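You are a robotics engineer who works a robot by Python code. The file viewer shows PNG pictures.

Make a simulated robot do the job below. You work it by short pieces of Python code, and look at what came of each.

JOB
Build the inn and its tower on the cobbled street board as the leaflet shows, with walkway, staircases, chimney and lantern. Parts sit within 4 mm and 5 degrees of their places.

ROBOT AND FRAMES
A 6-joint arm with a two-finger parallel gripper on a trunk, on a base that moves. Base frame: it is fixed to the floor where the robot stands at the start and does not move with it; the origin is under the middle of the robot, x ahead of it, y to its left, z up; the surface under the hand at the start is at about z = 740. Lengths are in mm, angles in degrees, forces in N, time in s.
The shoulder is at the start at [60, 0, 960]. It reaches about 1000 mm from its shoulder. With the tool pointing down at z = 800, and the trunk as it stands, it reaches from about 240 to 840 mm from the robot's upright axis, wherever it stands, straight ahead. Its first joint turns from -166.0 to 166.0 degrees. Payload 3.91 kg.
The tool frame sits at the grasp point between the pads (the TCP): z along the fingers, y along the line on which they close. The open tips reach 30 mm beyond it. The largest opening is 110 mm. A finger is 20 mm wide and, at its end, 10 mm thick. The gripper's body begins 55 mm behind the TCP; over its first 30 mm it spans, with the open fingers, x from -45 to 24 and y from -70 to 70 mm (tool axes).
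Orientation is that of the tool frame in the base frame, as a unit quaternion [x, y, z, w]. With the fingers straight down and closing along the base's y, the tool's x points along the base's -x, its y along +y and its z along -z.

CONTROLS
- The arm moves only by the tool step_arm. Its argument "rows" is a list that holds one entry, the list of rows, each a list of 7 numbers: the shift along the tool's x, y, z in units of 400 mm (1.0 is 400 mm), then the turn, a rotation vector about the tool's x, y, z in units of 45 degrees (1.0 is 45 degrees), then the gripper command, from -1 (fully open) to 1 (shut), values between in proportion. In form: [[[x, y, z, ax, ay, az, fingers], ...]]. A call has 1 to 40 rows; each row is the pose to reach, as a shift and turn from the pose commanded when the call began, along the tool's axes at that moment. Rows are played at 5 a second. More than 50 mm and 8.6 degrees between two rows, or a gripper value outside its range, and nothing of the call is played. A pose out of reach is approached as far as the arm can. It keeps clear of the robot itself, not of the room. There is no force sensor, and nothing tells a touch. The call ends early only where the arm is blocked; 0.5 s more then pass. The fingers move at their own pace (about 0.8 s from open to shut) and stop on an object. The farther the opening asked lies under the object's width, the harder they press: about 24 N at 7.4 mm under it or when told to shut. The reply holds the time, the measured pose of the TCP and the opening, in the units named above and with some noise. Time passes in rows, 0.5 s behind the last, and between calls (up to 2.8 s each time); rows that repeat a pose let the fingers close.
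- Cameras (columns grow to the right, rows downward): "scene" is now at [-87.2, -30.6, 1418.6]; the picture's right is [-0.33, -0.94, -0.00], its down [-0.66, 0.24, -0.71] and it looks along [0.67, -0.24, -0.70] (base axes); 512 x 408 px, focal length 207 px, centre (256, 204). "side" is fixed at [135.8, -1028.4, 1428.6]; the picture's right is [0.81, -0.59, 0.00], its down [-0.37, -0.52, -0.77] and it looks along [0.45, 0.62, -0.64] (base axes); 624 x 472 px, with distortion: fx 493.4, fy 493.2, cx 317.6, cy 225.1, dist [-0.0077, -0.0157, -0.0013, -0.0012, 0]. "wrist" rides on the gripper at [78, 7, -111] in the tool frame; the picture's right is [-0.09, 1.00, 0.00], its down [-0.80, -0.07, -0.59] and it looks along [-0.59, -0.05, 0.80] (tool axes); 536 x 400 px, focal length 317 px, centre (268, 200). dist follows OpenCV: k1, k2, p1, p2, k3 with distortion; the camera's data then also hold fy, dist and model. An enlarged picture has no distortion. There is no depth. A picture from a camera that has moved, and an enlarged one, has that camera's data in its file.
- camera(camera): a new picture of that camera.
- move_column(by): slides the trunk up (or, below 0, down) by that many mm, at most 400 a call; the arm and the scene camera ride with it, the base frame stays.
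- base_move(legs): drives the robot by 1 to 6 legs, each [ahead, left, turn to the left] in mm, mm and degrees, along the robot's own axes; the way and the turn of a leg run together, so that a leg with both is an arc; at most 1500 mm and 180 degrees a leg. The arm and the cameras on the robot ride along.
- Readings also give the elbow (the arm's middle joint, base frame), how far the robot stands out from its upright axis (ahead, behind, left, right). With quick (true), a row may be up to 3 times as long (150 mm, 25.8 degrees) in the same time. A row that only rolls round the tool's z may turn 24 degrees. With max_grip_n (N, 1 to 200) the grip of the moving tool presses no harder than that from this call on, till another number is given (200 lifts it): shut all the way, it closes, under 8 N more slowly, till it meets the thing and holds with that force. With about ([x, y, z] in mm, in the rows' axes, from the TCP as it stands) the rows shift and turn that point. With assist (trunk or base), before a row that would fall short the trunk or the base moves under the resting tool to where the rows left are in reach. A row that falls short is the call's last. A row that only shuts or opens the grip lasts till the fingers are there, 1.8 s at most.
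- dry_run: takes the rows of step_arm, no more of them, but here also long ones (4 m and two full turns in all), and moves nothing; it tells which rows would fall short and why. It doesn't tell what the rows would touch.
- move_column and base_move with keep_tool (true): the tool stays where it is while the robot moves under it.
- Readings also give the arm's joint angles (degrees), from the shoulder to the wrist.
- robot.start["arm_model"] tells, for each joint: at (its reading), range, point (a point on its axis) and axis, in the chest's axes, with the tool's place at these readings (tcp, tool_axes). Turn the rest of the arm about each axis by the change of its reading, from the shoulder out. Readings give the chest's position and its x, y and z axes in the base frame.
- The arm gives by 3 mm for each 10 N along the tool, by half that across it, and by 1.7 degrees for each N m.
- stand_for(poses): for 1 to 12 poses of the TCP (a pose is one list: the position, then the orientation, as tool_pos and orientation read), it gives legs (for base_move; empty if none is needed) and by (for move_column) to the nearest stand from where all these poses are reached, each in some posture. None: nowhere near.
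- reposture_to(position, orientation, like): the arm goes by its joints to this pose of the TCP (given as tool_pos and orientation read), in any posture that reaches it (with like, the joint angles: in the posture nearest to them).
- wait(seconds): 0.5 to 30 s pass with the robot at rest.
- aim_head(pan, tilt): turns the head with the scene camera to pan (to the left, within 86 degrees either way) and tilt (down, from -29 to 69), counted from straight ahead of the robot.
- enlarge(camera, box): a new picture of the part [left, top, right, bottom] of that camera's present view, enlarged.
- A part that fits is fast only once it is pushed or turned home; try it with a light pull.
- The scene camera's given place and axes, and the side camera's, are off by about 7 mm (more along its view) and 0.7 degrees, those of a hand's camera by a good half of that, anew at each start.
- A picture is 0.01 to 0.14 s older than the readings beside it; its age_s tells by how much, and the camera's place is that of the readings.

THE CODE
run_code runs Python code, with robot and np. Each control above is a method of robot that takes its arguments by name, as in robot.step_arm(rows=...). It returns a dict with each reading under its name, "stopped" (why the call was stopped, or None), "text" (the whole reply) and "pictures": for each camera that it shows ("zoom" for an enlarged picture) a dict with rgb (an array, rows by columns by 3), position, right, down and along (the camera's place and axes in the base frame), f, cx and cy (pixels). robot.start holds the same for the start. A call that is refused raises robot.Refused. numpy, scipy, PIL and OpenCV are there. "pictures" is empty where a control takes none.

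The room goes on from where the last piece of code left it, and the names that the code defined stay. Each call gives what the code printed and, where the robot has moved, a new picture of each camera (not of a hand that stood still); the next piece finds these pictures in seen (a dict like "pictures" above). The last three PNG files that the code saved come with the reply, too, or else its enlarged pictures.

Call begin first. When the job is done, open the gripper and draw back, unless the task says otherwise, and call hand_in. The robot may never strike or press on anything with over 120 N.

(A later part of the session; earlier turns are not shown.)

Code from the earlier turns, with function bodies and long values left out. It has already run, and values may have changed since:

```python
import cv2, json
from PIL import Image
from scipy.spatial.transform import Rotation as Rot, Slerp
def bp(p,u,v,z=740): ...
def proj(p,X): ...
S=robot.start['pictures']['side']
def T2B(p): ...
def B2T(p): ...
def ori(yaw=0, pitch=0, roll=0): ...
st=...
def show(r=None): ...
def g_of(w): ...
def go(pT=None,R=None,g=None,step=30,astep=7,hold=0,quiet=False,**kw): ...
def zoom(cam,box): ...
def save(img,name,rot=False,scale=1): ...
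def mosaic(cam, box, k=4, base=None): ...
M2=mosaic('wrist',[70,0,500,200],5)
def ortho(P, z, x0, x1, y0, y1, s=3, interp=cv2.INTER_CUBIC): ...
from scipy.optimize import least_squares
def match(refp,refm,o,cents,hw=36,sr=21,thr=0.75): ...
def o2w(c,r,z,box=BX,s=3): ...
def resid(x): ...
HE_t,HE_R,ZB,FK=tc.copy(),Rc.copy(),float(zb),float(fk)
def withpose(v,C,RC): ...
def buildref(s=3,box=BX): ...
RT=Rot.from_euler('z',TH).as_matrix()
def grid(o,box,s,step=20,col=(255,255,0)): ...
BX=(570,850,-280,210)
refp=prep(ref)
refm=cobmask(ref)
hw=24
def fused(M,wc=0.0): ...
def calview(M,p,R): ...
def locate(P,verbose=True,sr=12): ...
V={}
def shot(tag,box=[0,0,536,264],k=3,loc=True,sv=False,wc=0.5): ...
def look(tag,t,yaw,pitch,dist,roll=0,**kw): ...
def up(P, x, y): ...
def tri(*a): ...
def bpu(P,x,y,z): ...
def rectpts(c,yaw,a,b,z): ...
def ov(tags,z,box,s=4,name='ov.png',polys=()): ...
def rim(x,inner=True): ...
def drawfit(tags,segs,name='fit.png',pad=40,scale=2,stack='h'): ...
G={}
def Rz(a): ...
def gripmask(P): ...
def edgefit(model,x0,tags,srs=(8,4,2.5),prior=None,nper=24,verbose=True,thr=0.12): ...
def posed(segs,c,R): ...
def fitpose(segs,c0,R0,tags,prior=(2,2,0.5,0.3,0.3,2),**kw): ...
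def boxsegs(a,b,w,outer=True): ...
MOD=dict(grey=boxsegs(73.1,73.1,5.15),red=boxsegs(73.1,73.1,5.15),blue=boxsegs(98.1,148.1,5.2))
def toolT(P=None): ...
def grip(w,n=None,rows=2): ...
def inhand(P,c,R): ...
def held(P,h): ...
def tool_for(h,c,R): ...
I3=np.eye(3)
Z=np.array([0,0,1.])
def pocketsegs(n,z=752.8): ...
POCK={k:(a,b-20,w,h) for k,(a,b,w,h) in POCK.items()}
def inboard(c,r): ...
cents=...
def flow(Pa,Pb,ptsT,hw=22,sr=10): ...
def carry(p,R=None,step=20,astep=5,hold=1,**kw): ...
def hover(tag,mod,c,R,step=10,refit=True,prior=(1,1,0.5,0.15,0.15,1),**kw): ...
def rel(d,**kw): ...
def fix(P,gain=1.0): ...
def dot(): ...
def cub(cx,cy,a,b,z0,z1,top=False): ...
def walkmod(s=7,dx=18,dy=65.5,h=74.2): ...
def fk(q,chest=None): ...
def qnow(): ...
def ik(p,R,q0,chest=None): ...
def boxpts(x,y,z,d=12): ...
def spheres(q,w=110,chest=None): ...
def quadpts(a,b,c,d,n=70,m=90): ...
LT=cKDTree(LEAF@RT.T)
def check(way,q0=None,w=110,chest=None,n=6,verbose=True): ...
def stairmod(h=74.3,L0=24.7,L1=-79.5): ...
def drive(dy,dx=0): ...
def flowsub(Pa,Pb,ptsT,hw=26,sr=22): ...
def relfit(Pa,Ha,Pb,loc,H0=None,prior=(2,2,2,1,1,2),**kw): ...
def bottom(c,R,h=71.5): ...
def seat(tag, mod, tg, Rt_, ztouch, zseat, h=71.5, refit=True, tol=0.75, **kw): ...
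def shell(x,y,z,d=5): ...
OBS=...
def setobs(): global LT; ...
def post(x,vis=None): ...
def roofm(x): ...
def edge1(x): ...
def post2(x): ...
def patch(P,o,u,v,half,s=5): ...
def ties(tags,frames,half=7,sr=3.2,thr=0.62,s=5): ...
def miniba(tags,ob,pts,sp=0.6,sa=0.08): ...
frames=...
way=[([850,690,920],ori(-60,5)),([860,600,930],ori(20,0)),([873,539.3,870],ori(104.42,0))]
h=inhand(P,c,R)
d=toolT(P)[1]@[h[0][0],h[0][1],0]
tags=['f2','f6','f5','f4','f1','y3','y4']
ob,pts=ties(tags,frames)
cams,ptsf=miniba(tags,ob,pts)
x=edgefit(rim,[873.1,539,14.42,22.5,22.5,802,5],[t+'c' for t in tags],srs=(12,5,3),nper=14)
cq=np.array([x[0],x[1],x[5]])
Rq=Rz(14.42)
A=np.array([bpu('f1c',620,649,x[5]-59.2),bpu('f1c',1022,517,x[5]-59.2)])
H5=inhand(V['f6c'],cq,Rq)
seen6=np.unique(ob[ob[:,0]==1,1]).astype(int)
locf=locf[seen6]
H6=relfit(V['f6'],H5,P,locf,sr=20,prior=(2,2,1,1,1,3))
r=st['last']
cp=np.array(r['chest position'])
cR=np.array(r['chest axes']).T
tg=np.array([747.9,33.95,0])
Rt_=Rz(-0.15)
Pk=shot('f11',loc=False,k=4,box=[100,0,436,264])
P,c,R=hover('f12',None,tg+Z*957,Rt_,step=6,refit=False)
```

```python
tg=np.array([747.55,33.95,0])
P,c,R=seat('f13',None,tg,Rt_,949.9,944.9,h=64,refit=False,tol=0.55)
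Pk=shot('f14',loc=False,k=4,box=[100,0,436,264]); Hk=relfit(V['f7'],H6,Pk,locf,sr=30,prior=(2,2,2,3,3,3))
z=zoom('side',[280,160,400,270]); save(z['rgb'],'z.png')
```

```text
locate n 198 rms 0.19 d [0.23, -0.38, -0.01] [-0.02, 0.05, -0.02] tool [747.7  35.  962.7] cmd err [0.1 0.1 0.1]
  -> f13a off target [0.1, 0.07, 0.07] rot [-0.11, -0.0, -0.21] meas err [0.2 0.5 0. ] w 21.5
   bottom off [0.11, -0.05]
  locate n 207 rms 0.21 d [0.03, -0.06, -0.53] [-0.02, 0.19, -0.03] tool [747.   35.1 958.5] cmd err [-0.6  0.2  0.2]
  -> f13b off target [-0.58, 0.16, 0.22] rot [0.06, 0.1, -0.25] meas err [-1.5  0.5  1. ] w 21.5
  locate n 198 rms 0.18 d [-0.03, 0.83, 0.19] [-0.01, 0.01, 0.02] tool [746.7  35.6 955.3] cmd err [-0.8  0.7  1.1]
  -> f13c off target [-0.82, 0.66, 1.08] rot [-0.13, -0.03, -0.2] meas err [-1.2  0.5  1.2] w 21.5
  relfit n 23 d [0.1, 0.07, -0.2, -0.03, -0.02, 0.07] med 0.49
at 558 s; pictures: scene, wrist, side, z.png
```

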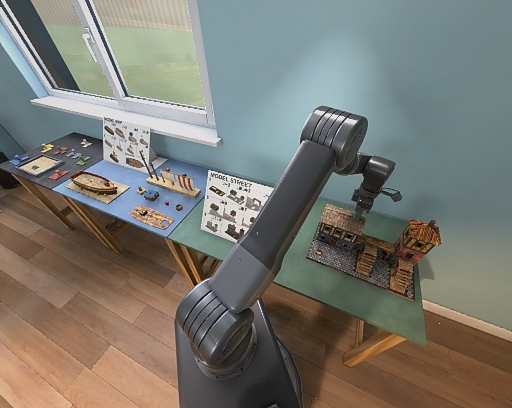

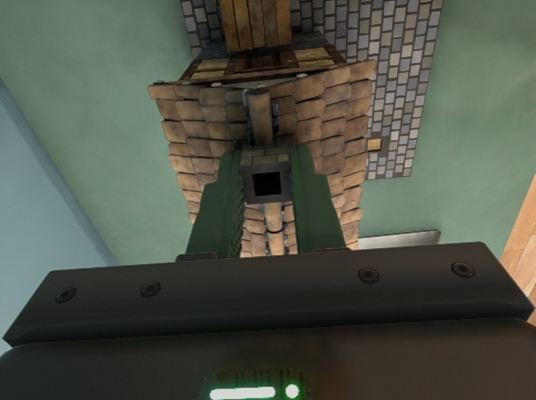

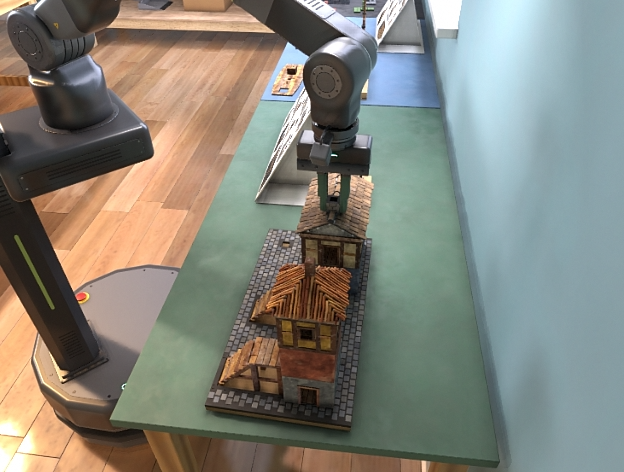

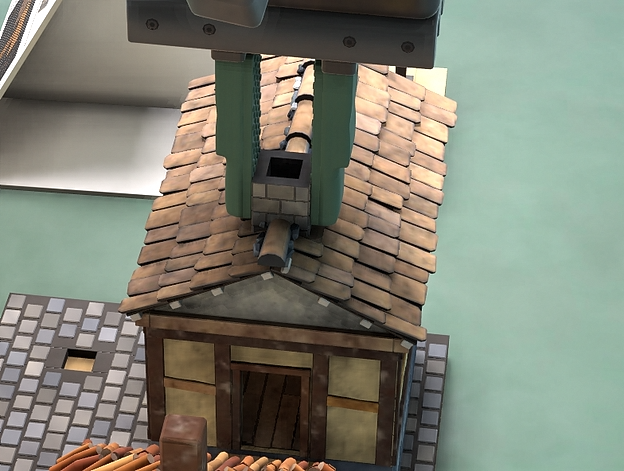

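```python
rel([0.3,-0.3,0.8],quiet=True); grip(44,rows=5); rel([0,0,45],step=8,hold=1)
P=shot('f15'); fix(P); Pk=shot('f16',k=4,box=[134,0,402,264])
cq,Rq=fitpose(MOD['stub'],np.array([746.9,34.5,944.6]),Rz(-0.3),['f15','f16'],prior=(2,2,0.5,0.05,0.05,0.5),nper=14,srs=(14,6,3)); G['stubset']=(cq,Rq)
OBS['iroof']=np.vstack([shell((686,809),(-5,161),(885,900)),shell((715,780),(-5,161),(900,918)),shell((740,755),(-5,161),(918,932)),shell((735,759),(22,46),(918,945))]); OBS.pop('lant'); setobs()
print('chimney',tri(('b5',741,442),('s1',996,316)),'lantern',tri(('b5',693,284),('s1',963,176)))
way=[([800,150,1030],ori(90,0)),([800,280,930],ori(90,5)),([815,330,900],ori(90,-5)),([830,330,950],ori(0,-10)),([810,370,910],ori(-90,8))]
check(way,w=44,n=4);
```

```text
t=560 T [746.7  35.2 955.9] err [-1.2  0.6  0.9] rerr [0.06, -0.01, 0.25] w 43.6 J [62.3, 60.0, 0.0, 56.4, 0.1, 63.7, -106.6] stop None
t=562 T [ 748.3   36.1 1000.8] err [0.5 1.5 0.8] rerr [0.06, -0.01, 0.25] w 43.6 J [62.3, 56.7, 0.0, 55.1, 0.1, 68.3, -106.5] stop None
  locate n 216 rms 0.18 d [-0.15, -0.44, -0.86] [0.01, 0.08, 0.07] tool [747.7  35.  999.4] cmd err [-0.1  0.4 -0.5]
  locate n 189 rms 0.27 d [-0.02, -0.45, -0.73] [-0.0, 0.1, 0.06] tool [747.8  35.  999.5] cmd err [0.1 0.1 0. ]
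  fit [0.3, -0.9, -1.47, -0.01, -0.0, 0.67] n 221 med 0.37
  part at [747.2, 33.6, 943.13] yaw,pitch,roll [0.37, -0.0, -0.01]
chimney (array([771.7, 310.1, 795.3]), np.float64(0.68)) lantern (array([771.1, 364.9, 825.5]), np.float64(0.93))
[ 800  150 1030] q [ 51.5  57.2  49.2  -0.   73.6 -96. ] ikerr 0.0 jmargin 41 leaflet {'fing': 35}
[800 280 930] q [ 41.8  62.7  54.8   5.6  62.2 -88.9] ikerr 0.0 jmargin 45 leaflet {'wrist': 81, 'body': 44, 'cam': 89, 'fing': 45}
[815 330 900] q [ 34.6  67.6  52.   -5.6  61.5 -76.3] ikerr 0.0 jmargin 50 leaflet {'wrist': 83, 'body': 47, 'cam': 89, 'fing': 85}
[830 330 950] q [36.7 70.3 35.9  1.5 83.7  8.5] ikerr 0.0 jmargin 31 leaflet {'fore': 83, 'wrist': 83, 'body': 66, 'cam': 60}
[810 370 910] q [ 30.3  67.1  52.   -8.7  63.3 109.3] ikerr 0.0 jmargin 39 leaflet {'wrist': 88, 'body': 56, 'cam': 64}
at 562 s; pictures: scene, wrist, side, 2575_zoom.png, 2576_zoom.png, 2577_zoom.png
```

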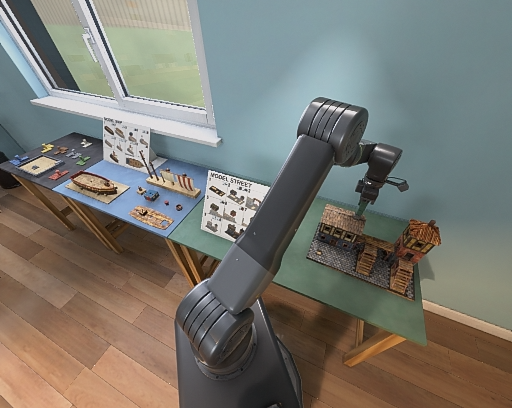

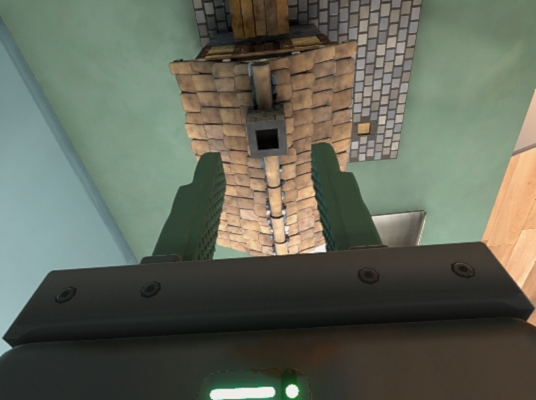

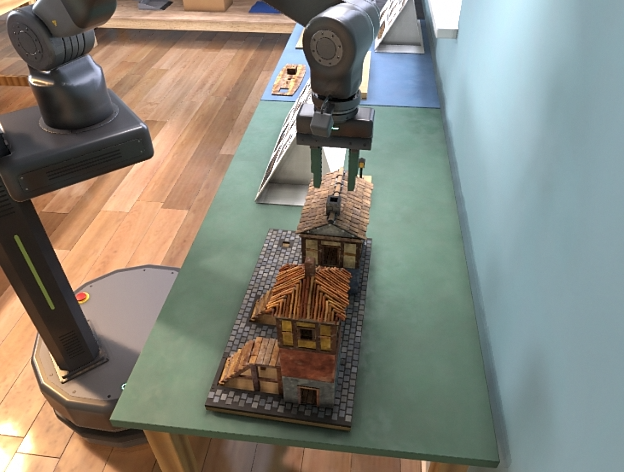

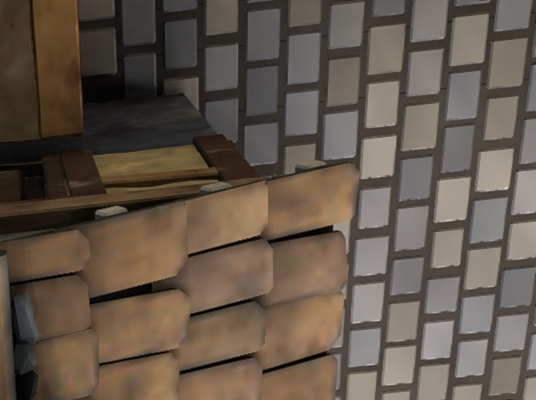

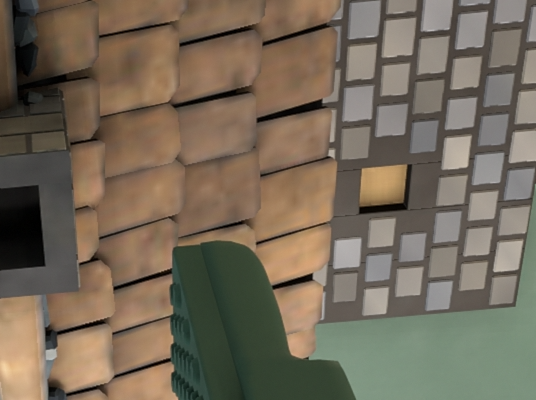

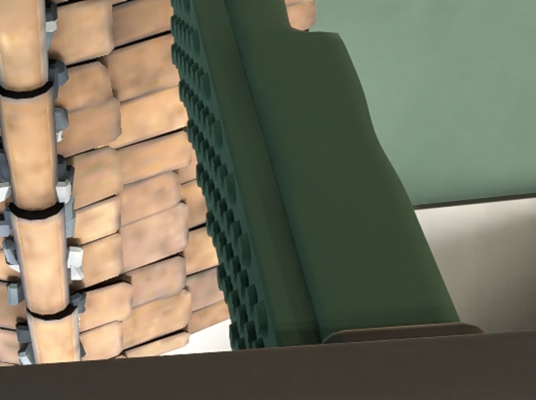

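```python
go([735,30,1010],ori(0,0),hold=2,quiet=True); shot('f17')
go([745,30,1010],ori(-90,0),hold=2,quiet=True); shot('f18')
x=edgefit(rim,[747.1,34.4,0,22.4,22.4,944.4,4.9],['f15','f17','f18'],srs=(10,5,3),nper=14); G['stubset']=x
fix(V['f18'],0.8)
go([800,150,1030],ori(-90,0),quiet=True)
go([800,375,910],ori(-90,8),hold=2); shot('l1',loc=False,k=4,box=[100,0,436,250])
go([830,335,940],ori(0,-12),hold=2); shot('l2',loc=False,k=4,box=[100,0,436,250])
go([800,310,900],ori(90,3),hold=2); shot('l3',loc=False,k=4,box=[100,0,436,250])
ims=[]
for t in ('l1','l2','l3'):
    u,v=proj(V[t],T2B([772,337,785]))[0].astype(int); im=np.pad(V[t]['rgb'],((400,400),(400,400),(0,0)))[v+30:v+770,u+90:u+710]; ims.append(im[::-1,::-1]); print(t,u,v)
save(np.hstack(ims),'l.png')
```

```text
locate n 67 rms 0.24 d [0.17, 0.02, -0.69] [0.02, -0.02, -0.02] tool [ 734.4   30.2 1009.9] cmd err [-0.6  0.2 -0.1]
  locate n 161 rms 0.14 d [0.26, -0.14, 0.58] [0.02, -0.02, 0.0] tool [ 745.2   29.5 1010.7] cmd err [ 0.2 -0.5  0.7]
  fit [747.17, 33.72, 0.23, 22.26, 22.25, 942.87, 4.83] n 327 med 0.57
t=572 T [799.5 376.9 909.3] err [-0.5  1.9 -0.7] rerr [-0.09, -0.39, -0.04] w 43.6 J [29.6, 65.4, 0.0, 55.5, -8.9, 61.1, 110.4] stop None
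t=575 T [830.4 335.8 939.6] err [ 0.4  0.8 -0.4] rerr [0.11, -0.01, 0.08] w 43.6 J [36.4, 71.7, 0.0, 34.2, 1.9, 85.7, 8.6] stop None
t=578 T [800.  311.2 898.6] err [-0.   1.2 -1.4] rerr [-0.13, -0.56, 0.19] w 43.6 J [38.4, 64.9, 0.0, 56.2, 3.2, 58.1, -84.6] stop None
l1 538 517
l2 663 215
l3 832 519
at 578 s; pictures: scene, wrist, side, l.png
```

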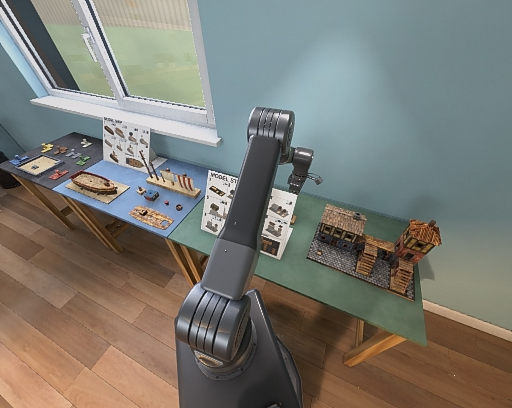

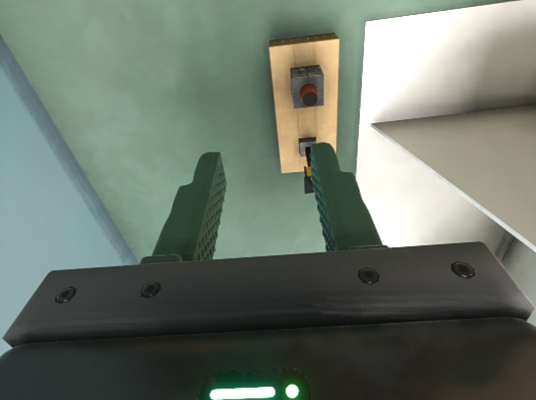

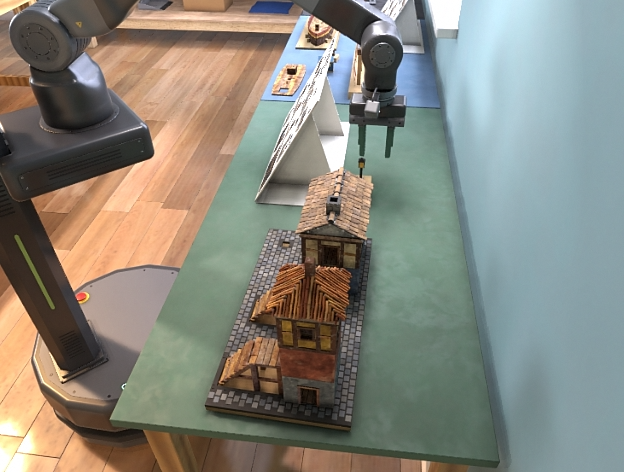

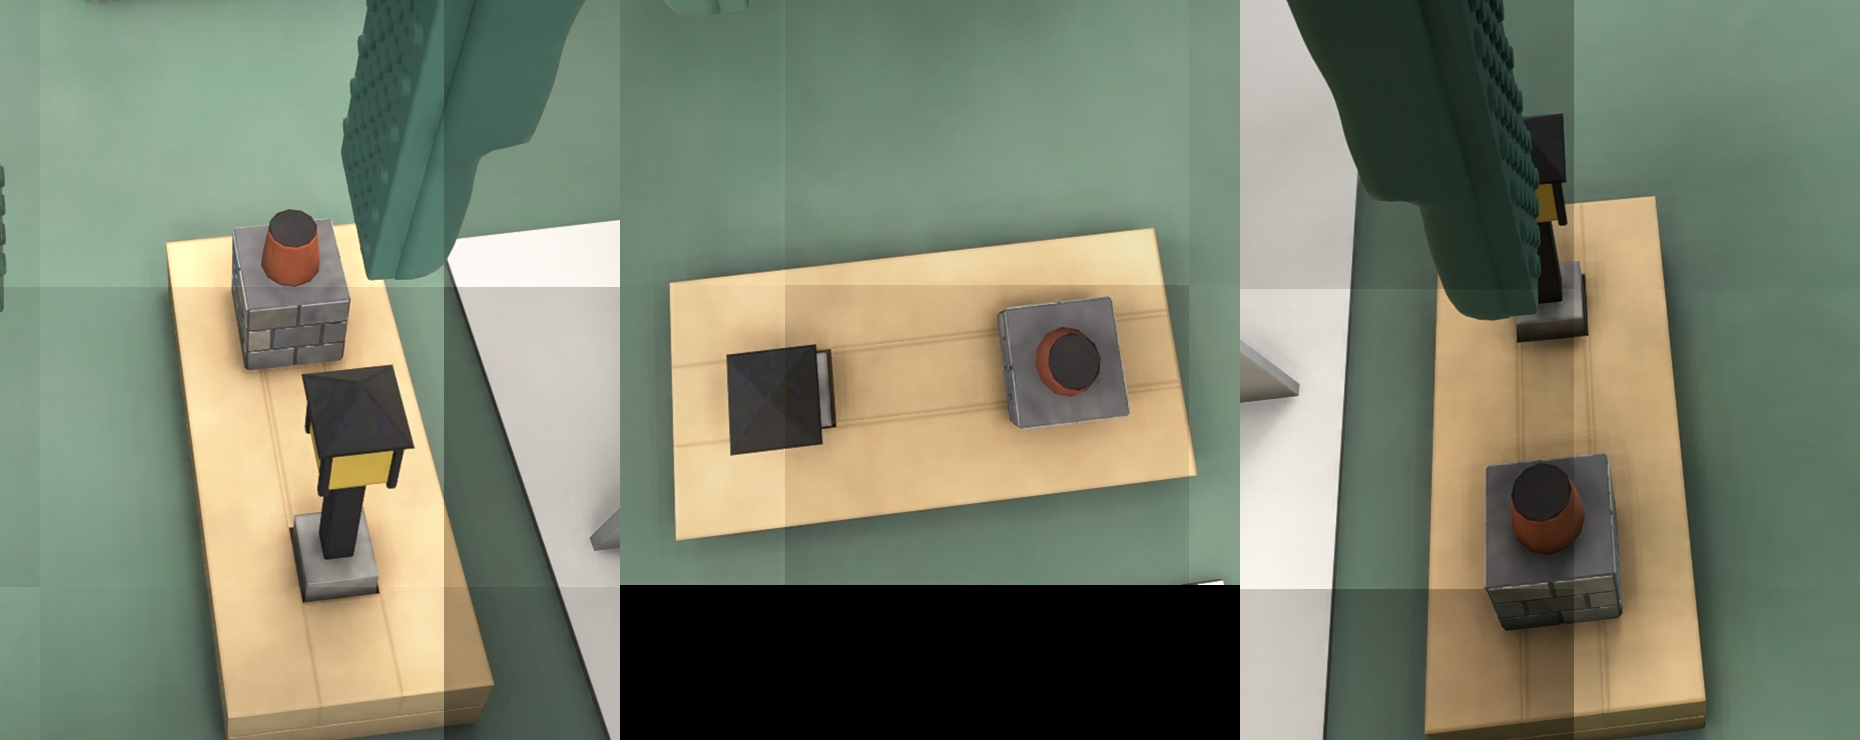

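```python
off={'l1':(538,517,0),'l2':(663,215,620),'l3':(832,519,1240)}
def L(t,x,y):
    u,v,x0=off[t]; H_,W_=V[t]['rgb'].shape[:2]; uu=u+310-(x-x0); vv=v+370-y; return (t,W_-uu,H_-vv)
print('holder',tri(L('l1',494,685),L('l2',676,540)),tri(L('l1',167,242),L('l2',1155,228)))
print('cap',tri(L('l1',412,448),L('l2',731,454)),tri(L('l1',303,375),L('l2',815,346)))
print('base',tri(L('l1',293,516),L('l2',826,351)))
print('block',tri(L('l1',233,229),L('l2',1112,297)),tri(L('l1',349,298),L('l2',1018,428)))
sq=lambda x:rim([x[0],x[1],x[2],x[3],x[3],x[4],0],False)
a=tri(L('l1',412,448),L('l2',731,454))[0]; b=tri(L('l1',303,375),L('l2',815,346))[0]; m=(a+b)/2
G['cap']=edgefit(sq,[m[0],m[1],0.5,15,m[2]],['l1','l2','l3'],srs=(6,4,2),nper=12)
a=tri(L('l1',233,229),L('l2',1112,297))[0]; b=tri(L('l1',349,298),L('l2',1018,428))[0]; m=(a+b)/2
G['block']=edgefit(sq,[m[0],m[1],0.5,22,m[2]],['l1','l2','l3'],srs=(6,4,2),nper=12)
G['holder']=edgefit(lambda x:rim(np.r_[x,0],False),[771.5,337,0.5,50,105,758],['l1','l2','l3'],srs=(25,12,5,3))
a=M2['rgb'][::-1,::-1][430:545,280:545]; b=M2['rgb'][::-1,::-1][610:725,660:790]; c_=M2['rgb'][::-1,::-1][420:535,810:900]
save(cv2.resize(np.hstack([a,b,c_]),None,fx=3.5,fy=3.5,interpolation=cv2.INTER_CUBIC),'cmp.png')
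```

```text
holder (array([744.9, 391.8, 759.6]), np.float64(0.26)) (array([796.6, 282.4, 759.4]), np.float64(0.11))
cap (array([762.5, 372.9, 817.4]), np.float64(0.38)) (array([778.1, 357.6, 817.5]), np.float64(0.26))
base (array([777.7, 358.4, 766.3]), np.float64(0.22))
block (array([782.4, 298.1, 782.5]), np.float64(0.25)) (array([760.5, 320.5, 784.5]), np.float64(0.44))
  fit [770.56, 365.27, 0.91, 15.76, 817.62] n 86 med 0.26
  fit [771.55, 309.15, 1.27, 22.32, 782.45] n 116 med 0.45
  fit [770.93, 337.12, 1.01, 50.05, 110.05, 759.23] n 253 med 0.30
at 578 s; pictures: cmp.png
```

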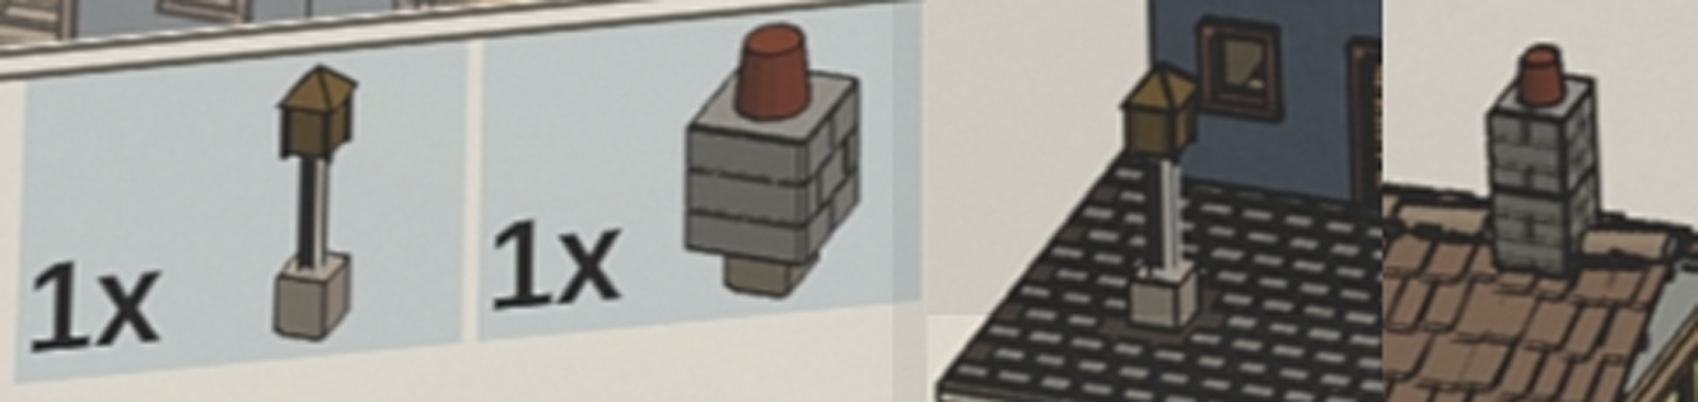

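```python
cl=np.array([770.56,365.27,817.6]); cc=np.array([771.55,309.15,782.45])
def tcp_for(pt,R,d): return np.array(pt)-RT.T@R[:,2]*d
for psi in (91,-89):
    R=ori(psi,20); p=tcp_for(cl+[0,0,-1.5],R,16); print('lantern psi',psi)
    q=check([([815,350,930],ori(0,0)),(p+[10,0,70],R),(p,R)],w=40,n=3)
R=ori(0,20); p=tcp_for([637.6,123.25,815],R,16); print('place')
check([([800,280,1040],ori(45,20)),([640,130,1040],R),(p+[-10,0,60],R),(p,R)],w=40,n=3)
for psi in (91,1,-89):
    print('chimney psi',psi); check([([815,330,930],ori(0,0)),([780,309,860],ori(psi,0)),([771.5,309,795],ori(psi,0))],w=45,n=3)
```

```text
lantern psi 91
[815 350 930] q [34.5 64.6 51.2  0.  64.1 11. ] ikerr 0.0 jmargin 49 leaflet {'wrist': 79, 'body': 48, 'cam': 17}
[780.7 359.8 901.1] q [ 39.8  63.6  57.2  23.3  59.5 -97.3] ikerr 0.0 jmargin 54 leaflet {'fore': 72, 'wrist': 55, 'body': 29, 'cam': 4, 'fing': 72}
[770.7 359.8 831.1] q [  39.8   69.5   58.    25.1   53.4 -100.5] ikerr 0.0 jmargin 48 leaflet {'fore': 17, 'wrist': 32, 'body': 32, 'cam': 41, 'fing': 39}
lantern psi -89
[815 350 930] q [34.5 64.6 51.2  0.  64.1 11. ] ikerr 0.0 jmargin 49 leaflet {'wrist': 79, 'body': 48, 'cam': 17}
[780.5 370.7 901.1] q [ 26.4  66.3  59.7 -21.6  62.1 119.6] ikerr 0.0 jmargin 52 leaflet {'fore': 70, 'wrist': 57, 'body': 29, 'cam': 14, 'fing': 72}
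[770.5 370.7 831.1] q [ 26.2  72.1  61.1 -23.2  55.6 123. ] ikerr 0.0 jmargin 46 leaflet {'fore': 11, 'wrist': 18, 'body': 32, 'cam': 87, 'fing': 40}
place
[ 800  280 1040] q [ 44.9  49.2  61.9  16.9  55.4 -52.3] ikerr 0.0 jmargin 56 leaflet {'wrist': 80, 'body': 35, 'cam': 84, 'fing': 74}
[ 640  130 1040] q [ 57.5  33.2  93.6   7.4  33.8 -17.4] ikerr 0.0 jmargin 58 leaflet {'body': 75, 'fing': 45}
[622.1 123.2 890. ] q [ 59.2  49.9  97.   19.3  14.3 -31.6] ikerr 0.0 jmargin 55 leaflet {'body': 69, 'fing': 41}
[632.1 123.2 830. ] q [ 59.4  58.3  92.9  27.1  10.4 -39.8] ikerr 0.0 jmargin 56 leaflet {'wrist': 65, 'body': 30, 'fing': 44}
chimney psi 91
[815 330 930] q [36.2 64.4 51.7  0.  63.8  9.3] ikerr 0.0 jmargin 50 leaflet {'wrist': 79, 'body': 48, 'cam': 17}
[780 309 860] q [ 37.5  66.8  60.5   0.   52.6 -83. ] ikerr 0.0 jmargin 51 leaflet {'fore': 49, 'wrist': 53, 'body': 40, 'cam': 8, 'fing': 70}
[771.5 309.  795. ] q [ 37.4  72.7  60.7   0.   46.6 -82.9] ikerr 0.0 jmargin 45 leaflet {'fore': 0, 'wrist': 32, 'body': 24, 'cam': 35, 'fing': 51}
chimney psi 1
[815 330 930] q [36.2 64.4 51.7  0.  63.8  9.3] ikerr 0.0 jmargin 50 leaflet {'wrist': 79, 'body': 48, 'cam': 17}
[780 309 860] q [37.5 66.8 60.5  0.  52.6  7. ] ikerr 0.0 jmargin 51 leaflet {'fore': 49, 'wrist': 53, 'body': 74, 'cam': 0, 'fing': 83}
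[771.5 309.  795. ] q [37.4 72.7 60.7  0.  46.6  7.1] ikerr 0.0 jmargin 45 leaflet {'fore': 0, 'wrist': 32, 'body': 66, 'cam': 1, 'fing': 54}
chimney psi -89
[815 330 930] q [36.2 64.4 51.7  0.  63.8  9.3] ikerr 0.0 jmargin 50 leaflet {'wrist': 79, 'body': 48, 'cam': 17}
[780 309 860] q [37.5 66.8 60.6  0.  52.6 97. ] ikerr 0.0 jmargin 51 leaflet {'fore': 49, 'wrist': 53, 'body': 40, 'cam': 18, 'fing': 70}
[771.5 309.  795. ] q [37.4 72.6 60.7  0.  46.6 97.1] ikerr 0.0 jmargin 45 leaflet {'fore': 0, 'wrist': 32, 'body': 37, 'cam': 85, 'fing': 51}
at 578 s; pictures: none, as the robot has not moved
```

```python
r=robot.move_column(by=14,keep_tool=True); st['last']=r; show()
Rl=Rz(0.95); R=ori(90.95,20); p=tcp_for(cl+[0,0,-1.5],R,16)
way=[(p+[18,-14,60],R),(p+[0,-12,34],R),(p,R)]
check(way,w=36,n=3)
go(*way[0],g=g_of(36),step=15,quiet=True); go(*way[1],step=10,hold=2)
P=shot('l4',loc=False,k=5,box=[161,0,375,240])
qc=rectpts([0,0],0,15.7,15.7,0); qb=rectpts([0,0],0,13,13,-51.3)
MOD['cap']=np.array([(qc[i],qc[(i+1)%4]) for i in range(4)])
c,R_=fitpose(MOD['cap'],cl,Rl,[P],prior=(2,2,0.5,0.05,0.05,0.3),nper=14,srs=(16,8,3)); h=inhand(P,c,R_)
drawfit([P],posed(list(MOD['cap'])+[(qb[i],qb[(i+1)%4]) for i in range(4)],c,R_),pad=90,scale=1.3)
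```

```text
t=579 T [800.3 311.2 898.2] err [ 0.3  1.2 -1.8] rerr [-0.2, -0.41, -0.06] w 43.6 J [38.4, 65.9, 0.0, 56.0, 3.2, 57.2, -84.6] stop None
[788.7 345.8 891.1] q [ 41.2  66.4  55.1  23.4  59.5 -98.8] ikerr 0.0 jmargin 52 leaflet {'fore': 69, 'wrist': 62, 'body': 40, 'cam': 48, 'fing': 79}
[770.7 347.8 865.1] q [  40.9   67.2   58.7   24.5   55.3 -100.7] ikerr 0.0 jmargin 51 leaflet {'fore': 40, 'wrist': 43, 'body': 28, 'cam': 40, 'fing': 54}
[770.7 359.8 831.1] q [  39.9   70.6   57.6   25.3   52.8 -101. ] ikerr 0.0 jmargin 47 leaflet {'fore': 18, 'wrist': 31, 'body': 33, 'cam': 40, 'fing': 41}
t=581 T [770.9 350.8 864.3] err [ 0.2  3.  -0.8] rerr [0.05, -0.21, 0.08] w 35.8 J [40.6, 67.1, 0.0, 58.9, 24.6, 54.8, -100.5] stop None
  fit [-0.74, -0.27, 0.63, 0.0, -0.0, 0.06] n 46 med 0.15
  part at [769.82, 365.0, 818.23] yaw,pitch,roll [1.01, -0.0, 0.0]
  in hand [0.71, 1.24, 48.93] rot [-90.03, -0.21, 160.09]
at 581 s; pictures: scene, wrist, side, fit.png
```

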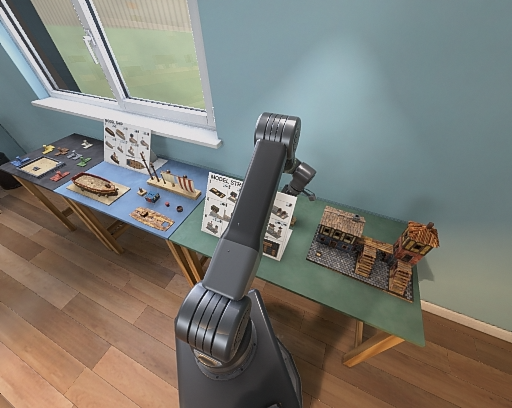

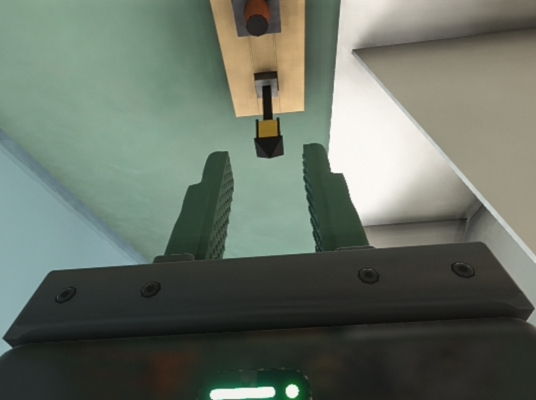

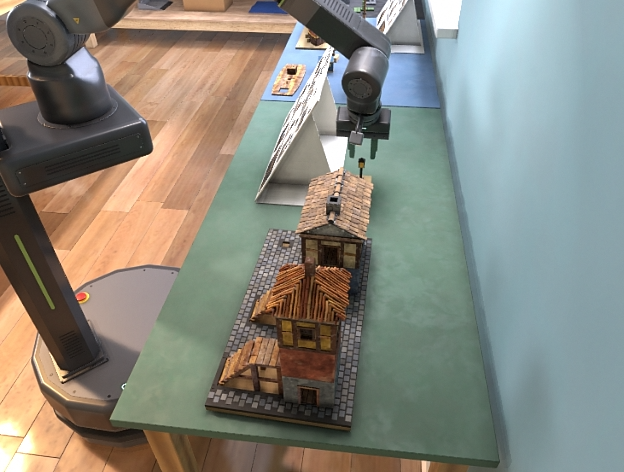

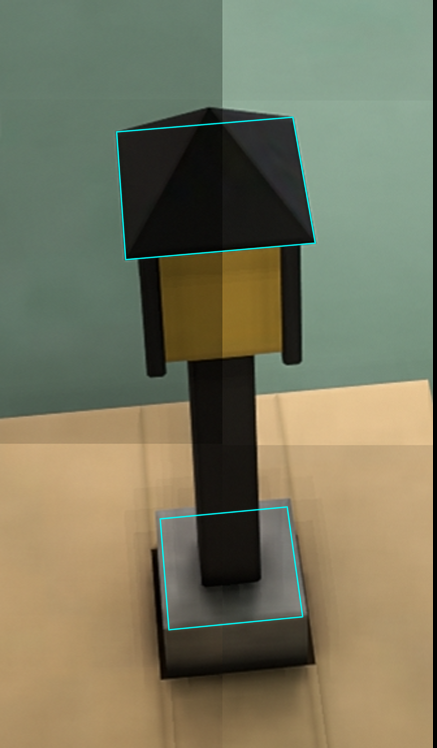

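```python
fix(P,1.0); cl=c
p=tcp_for(cl+[0,0,-2],R,16); go(p,R,step=6,hold=2)
P=shot('l5',loc=False,k=5,box=[161,0,375,240]); c,R_=fitpose(MOD['cap'],cl,Rl,[P],prior=(2,2,0.5,0.05,0.05,0.3),nper=14,srs=(16,8,3)); h=inhand(P,c,R_)
if abs(h[0][1])>0.45:
    d=toolT(P)[1][:,1]*h[0][1]; rel(d,hold=2)
    P=shot('l5',loc=False,k=5,box=[161,0,375,240]); c,R_=fitpose(MOD['cap'],cl,Rl,[P],prior=(2,2,0.5,0.05,0.05,0.3),nper=14,srs=(16,8,3)); h=inhand(P,c,R_)
H5=h
grip(22,rows=3); grip(0,rows=6)
P=shot('l6',loc=False,k=5,box=[161,0,375,240])
rel([0,0,25],step=4,hold=2)
P=shot('l7',loc=False,k=5,box=[161,0,375,240])
qb=rectpts([0,0],0,13.6,13.6,-51.6); qb2=rectpts([0,0],0,13.6,13.6,-69)
LM=list(MOD['cap'])+[(qb[i],qb[(i+1)%4]) for i in range(4)]+[(qb2[1],qb2[2]),(qb2[2],qb2[3])]
ims=[]
for t in ('l5','l6','l7'):
    drawfit([t],posed(LM,*held(V[t],H5)),'tmp.jpg',pad=70,scale=1.1); ims.append(np.array(Image.open('tmp.jpg')))
hh=min(i.shape[0] for i in ims); save(np.hstack([i[:hh] for i in ims]),'l.png')
```

```text
t=583 T [772.2 359.2 832.2] err [ 2.3 -0.3  0.9] rerr [-0.01, -0.28, -0.09] w 35.8 J [39.7, 70.5, 0.0, 57.9, 25.4, 52.3, -101.0] stop None
  fit [0.44, -0.02, -0.06, 0.0, -0.0, 0.02] n 44 med 0.12
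  part at [770.26, 364.98, 818.17] yaw,pitch,roll [0.97, -0.0, 0.0]
  in hand [-0.93, 1.32, 14.4] rot [-90.01, -0.27, 160.1]
t=584 T [769.  358.9 832.4] err [ 0.4 -0.6  1.1] rerr [-0.01, -0.28, -0.09] w 35.8 J [39.7, 70.4, 0.0, 58.3, 25.5, 52.1, -101.1] stop None
  fit [-0.6, -0.59, 0.23, -0.0, -0.0, 0.02] n 44 med 0.13
  part at [769.22, 364.41, 818.46] yaw,pitch,roll [0.97, -0.0, -0.0]
  in hand [-1.14, -0.41, 14.1] rot [-90.05, -0.36, 160.07]
t=585 T [769.3 358.9 832.3] err [ 0.7 -0.6  1. ] rerr [-0.12, -0.26, 0.03] w 21.8 J [39.7, 70.4, 0.0, 58.2, 25.4, 52.2, -101.0] stop None
t=587 T [769.1 359.4 832.3] err [ 0.5 -0.1  1. ] rerr [-0.13, 0.01, -0.03] w 14.7 J [39.7, 70.5, 0.0, 58.1, 25.4, 52.3, -101.0] stop None
t=589 T [768.2 359.9 856.7] err [-0.4  0.4  0.4] rerr [-0.17, -0.1, -0.05] w 14.7 J [39.7, 67.8, 0.0, 59.1, 24.9, 53.8, -100.1] stop None
at 589 s; pictures: scene, wrist, side, l.png
```

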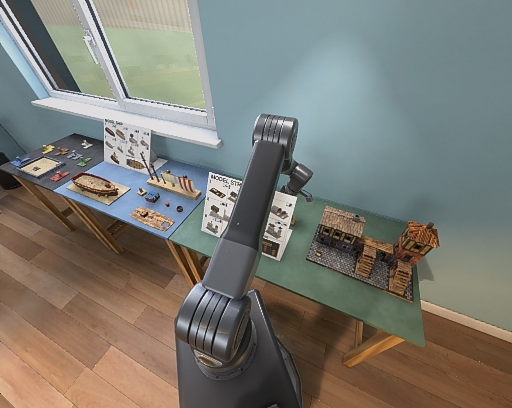

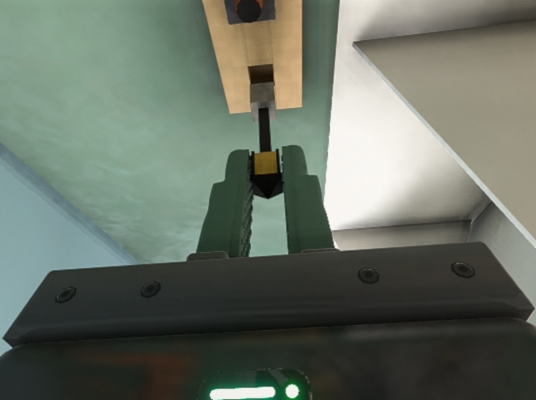

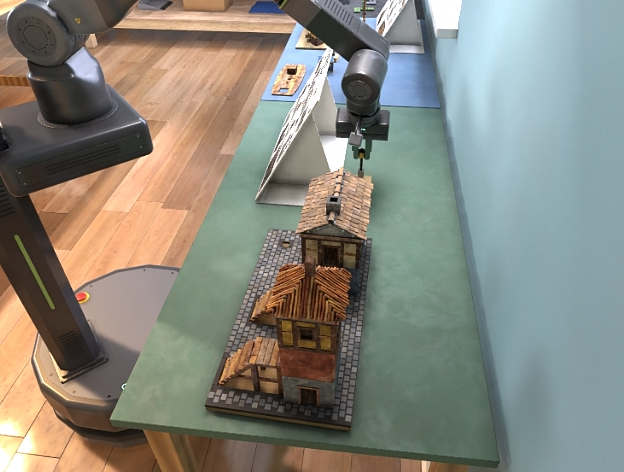

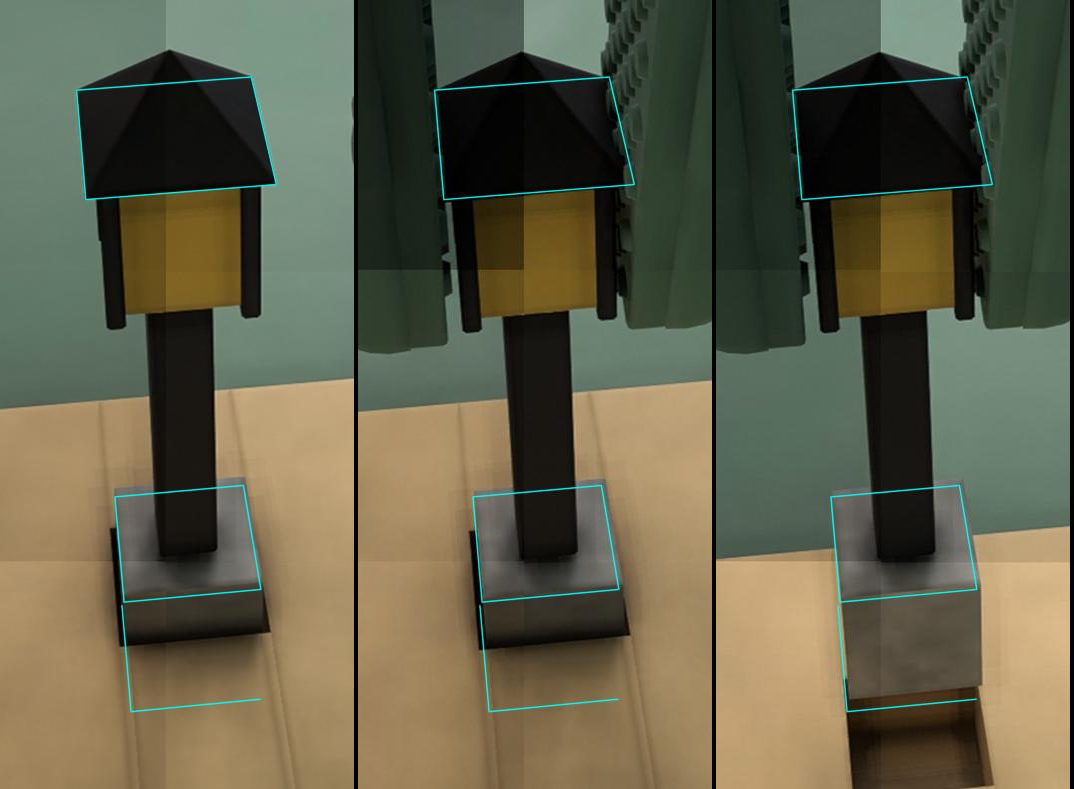

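```python
for ts in (['l1','l2'],['l1','l3','l4'],['l1','l2','l3','l4','l5']):
    edgefit(sq,[770.3,365.2,1,14,766.6],ts,srs=(8,4,2),nper=12,thr=0.08)
print('hole'); 
for ts in (['n2','w1','s5'],['d1','s6','s7','s8','s9'],['s11','s13','s14']):
    edgefit(lambda x:rim([x[0],x[1],0,x[2],x[3],752.7,0],False),[637.6,123.25,15,15],ts,srs=(5,3,2),nper=12)
R=st['R']
way=[([795,340,930],R),([800,270,1045],ori(60,20)),([700,150,1045],ori(20,20)),([590,125,1000],ori(0,20)),([600,123,900],ori(0,20))]
check(way,w=15,n=4)
for p,R in way[:4]: carry(p,R,quiet=True)
r=robot.move_column(by=-164,keep_tool=True); st['last']=r; show()
carry(*way[4]); P=shot('l8'); fix(P)
Pk=shot('l9',k=5,box=[161,0,375,240])
drawfit([Pk],list(posed(LM,*held(Pk,H5)))+pocketsegs('lant'),pad=60,scale=1)
```

```text
fit [770.29, 364.48, 0.85, 14.31, 764.77] n 60 med 0.27
  fit [769.74, 365.56, 0.7, 13.97, 767.01] n 57 med 0.29
  fit [769.73, 365.4, 0.61, 14.02, 767.01] n 97 med 0.57
hole
  fit [637.66, 123.72, 14.58, 14.54] n 134 med 0.32
  fit [638.13, 123.7, 14.07, 14.72] n 216 med 0.24
  fit [637.64, 123.55, 14.79, 14.75] n 122 med 0.21
[795 340 930] q [ 41.7  63.5  53.8  22.5  63.4 -97.4] ikerr 0.0 jmargin 51 leaflet {'fore': 50, 'wrist': 48, 'body': 29, 'cam': 51, 'fing': 70}
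[ 800  270 1045] q [ 47.   51.5  57.9  19.9  62.2 -69.6] ikerr 0.0 jmargin 52 leaflet {'wrist': 84, 'body': 36, 'cam': 86, 'fing': 85}
[ 700  150 1045] q [ 56.7  39.8  81.3  15.2  42.6 -41. ] ikerr 0.0 jmargin 59 leaflet {'body': 84, 'fing': 68}
[ 590  125 1000] q [ 59.9  34.8 102.3  12.2  23.9 -24.8] ikerr 0.0 jmargin 50 leaflet {'fing': 88}
[600 123 900] q [ 60.4  48.8  99.8  23.2  13.  -36.6] ikerr 0.0 jmargin 50 leaflet {'body': 85, 'fing': 67}
t=600 T [590.6 124.9 999.8] err [ 0.6 -0.1 -0.2] rerr [0.1, -0.05, 0.14] w 14.7 J [59.4, 18.9, 0.0, 93.2, 6.3, 48.6, -17.4] stop None
t=602 T [600.7 121.7 899.4] err [ 0.7 -1.3 -0.6] rerr [0.03, 0.07, 0.28] w 14.7 J [59.6, 29.0, 0.0, 98.3, 8.7, 33.5, -20.6] stop None
  locate n 450 rms 0.20 d [0.13, -0.07, -0.85] [0.02, -0.03, -0.05] tool [601.4 121.2 899. ] cmd err [ 1.4 -1.8 -1. ]
  locate n 237 rms 0.30 d [-0.18, 0.45, -0.71] [-0.04, -0.05, -0.07] tool [601.4 121.3 898.9] cmd err [-0.   0.1 -0.1]
at 602 s; pictures: scene, wrist, side, fit.png
```

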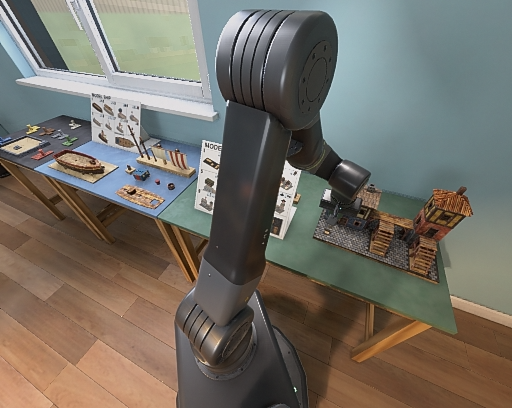

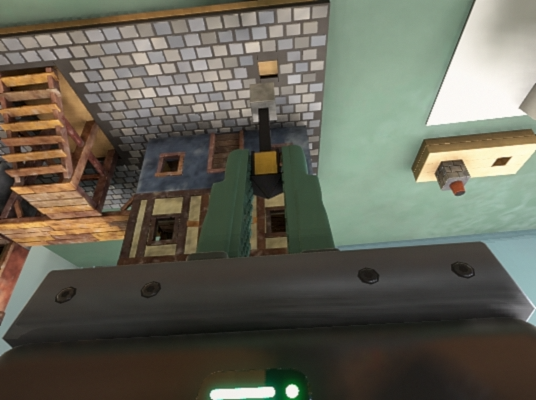

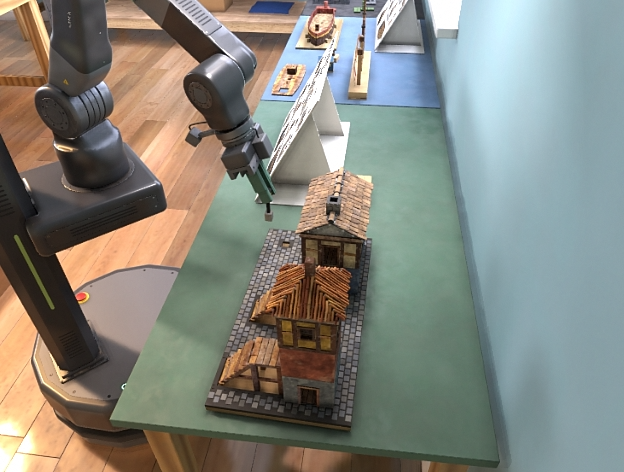

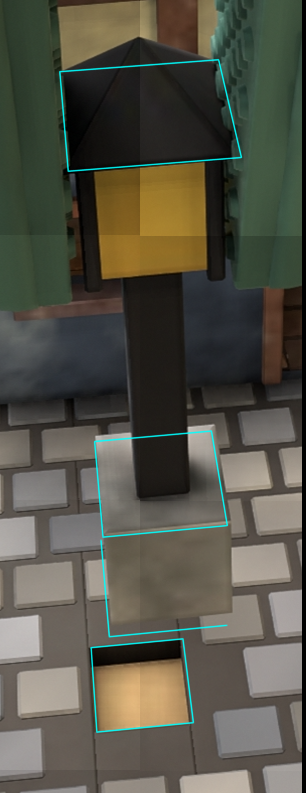

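```python
Ms=mosaic('side',[200,220,380,430],4); Ms['rot']=False
SC=dict(p=np.zeros(3),r=np.zeros(3))
def sidecal(P,x=None):
    x=np.r_[SC['p'],SC['r']] if x is None else x
    Q=dict(P); Rr=Rot.from_rotvec(x[3:],degrees=True).as_matrix(); Q['position']=np.array(P['position'])+x[:3]
    for k in ('right','down','along'): Q[k]=Rr@np.array(P[k])
    Q['rot']=False; Q.pop('blur',None); return Q
Xw=np.array([[593,-250.5,752.8],[812,168,752.8],[593,168,752.8],[812,-250.5,752.8]])@RT.T
uv=proj(Ms,[bp(S,u,v) for u,v in [(206,405),(371.5,238),(269,229),(351.5,422)]])
s=least_squares(lambda x:np.r_[(proj(sidecal(Ms,x),Xw)-uv).ravel()/4,x[:3]/7,x[3:]/0.7],np.zeros(6)); x=s.x; print(x)
for it,sr in enumerate((15,9,6)):
    Q=sidecal(Ms,x); o=ortho(Q,ZB,*BX,s=3); m=match(refp,refm,o,cents,hw=hw,sr=sr,thr=0.7); ids=list(m)
    a=np.array([cents[i] for i in ids],'f4'); b=np.array([m[i] for i in ids],'f4'); _,inl=cv2.findHomography(a,b,cv2.RANSAC,1.2); inl=inl.ravel()>0
    Xw=np.array([o2w(c,r,ZB,BX) for c,r in a[inl]]); uv=proj(Q,np.array([o2w(c,r,ZB,BX) for c,r in b[inl]]))
    s=least_squares(lambda x:np.r_[(proj(sidecal(Ms,x),Xw)-uv).ravel()/0.3,x[:3]/7,x[3:]/0.7],x); x=s.x; print(inl.sum(),np.round(x,2).tolist(),np.sqrt(np.mean(s.fun[:-6]**2))*0.3)
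SC['p'],SC['r']=x[:3],x[3:]
def sidez(ptT,half=26):
    Sq=sidecal(S); u,v=proj(Sq,T2B(ptT))[0]; return sidecal(zoom('side',[u-half*2,v-half*1.5,u+half*2,v+half*1.5]))
POCK['lant']=(637.65,123.6,14.75,14.75)
H=(H5[0],H5[1]); tg=np.array([637.65,123.6,0])
P,c,R=hover('l10',None,tg+[-4,0,845],I3,step=10,refit=False); fix(P,0.8)
P,c,R=hover('l11',None,tg+Z*823.5,I3,step=5,refit=False,k=5,box=[161,0,375,240])
Ps=sidez([637.6,123.6,770])
def lantm(hb=16,ht=50.8,s=14.0):
    qb=rectpts([0,0],0,s,s,-ht); q2=rectpts([0,0],0,s,s,-ht-hb)
    return np.array(list(MOD['cap'])+[(qb[i],qb[(i+1)%4]) for i in range(4)]+[(q2[1],q2[2]),(q2[2],q2[3]),(qb[1],q2[1]),(qb[2],q2[2]),(qb[3],q2[3])])
drawfit([P],list(posed(lantm()[4:],c,R))+pocketsegs('lant'),'a.png',pad=50,scale=2); drawfit([Ps],list(posed(lantm()[4:],c,R))+pocketsegs('lant'),'b.png',pad=30,scale=4.5)
```

```text
[ 1.6  0.6 -0.9  0.8  0.2 -0.8]
457 [5.88, 4.72, -4.54, 0.63, 0.06, -0.36] 0.22308755711268344
457 [5.59, 4.78, -4.46, 0.62, 0.04, -0.36] 0.23240542803821432
457 [5.59, 4.78, -4.46, 0.62, 0.04, -0.36] 0.23249621338962734
  locate n 133 rms 0.38 d [0.22, -0.77, 0.28] [-0.08, 0.02, -0.05] tool [633.9 118.7 858.2] cmd err [0.8 1.  0.4]
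  -> l10 off target [0.75, 0.99, 0.38] rot [-0.05, 0.12, -0.22] meas err [0.9 2.4 0.3] w 14.7
  locate n 143 rms 0.59 d [0.18, -1.12, -0.0] [-0.06, -0.05, 0.03] tool [637.5 117.6 836.2] cmd err [ 0.4 -0.2 -0.1]
  -> l11 off target [0.36, -0.14, -0.13] rot [0.09, -0.05, 0.04] meas err [ 0.3  1.  -0.3] w 14.7
at 607 s; pictures: scene, wrist, side, a.png, b.png
```

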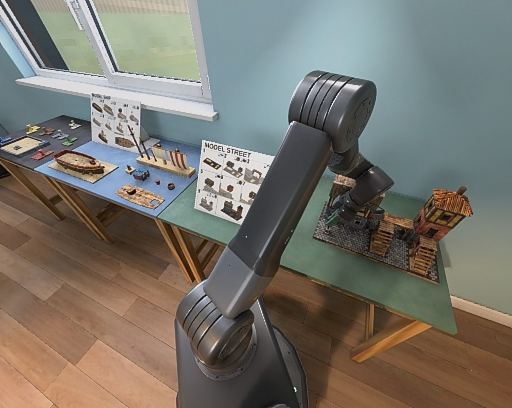

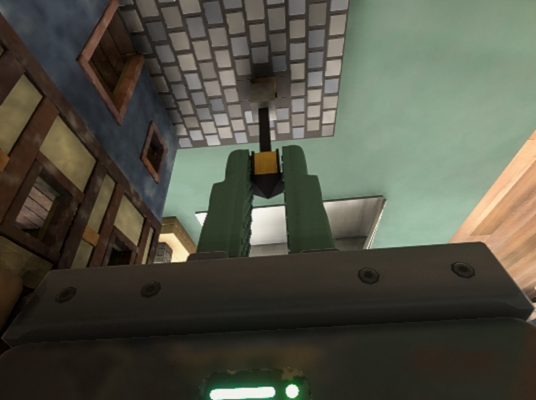

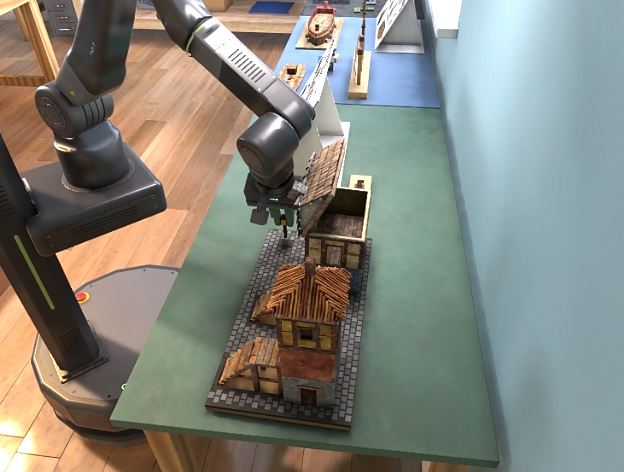

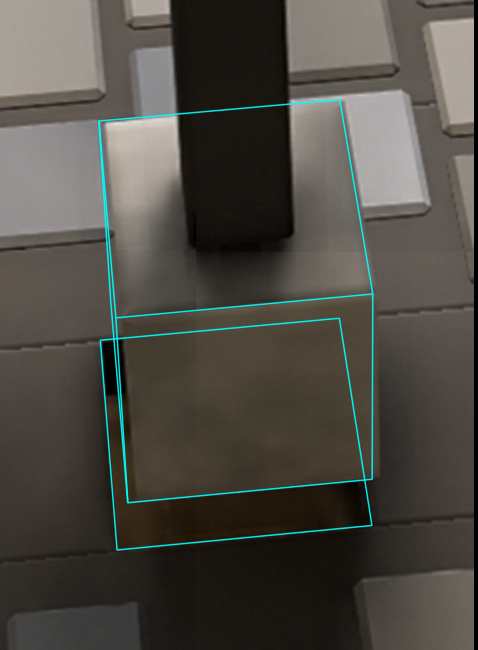

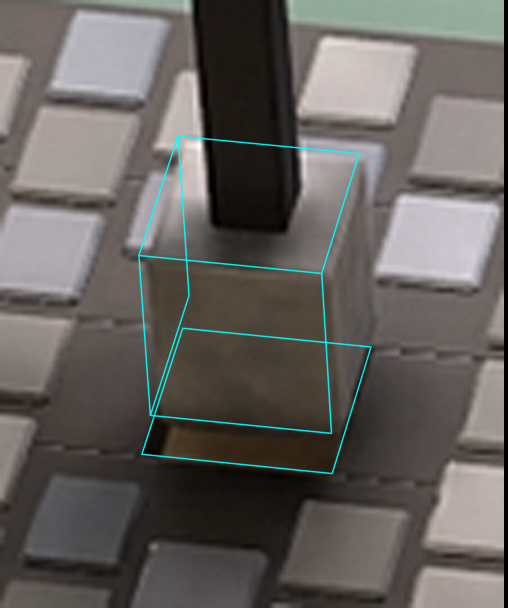

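```python
Mz=mosaic('side',[225,110,405,290],6); Mz=sidecal(Mz); save(Mz['rgb'],'z1.png')
Sc=mosaic('scene',[300,150,410,260],6); save(Sc['rgb'],'z2.png',False,1.3)
print(toolT(V['l11']))
```

```text
(array([637.5, 117.6, 836.2]), array([[ 0. , -1. ,  0. ],
       [-0.9,  0. ,  0.3],
       [-0.3, -0. , -0.9]]))
at 607 s; pictures: z1.png, z2.png
```

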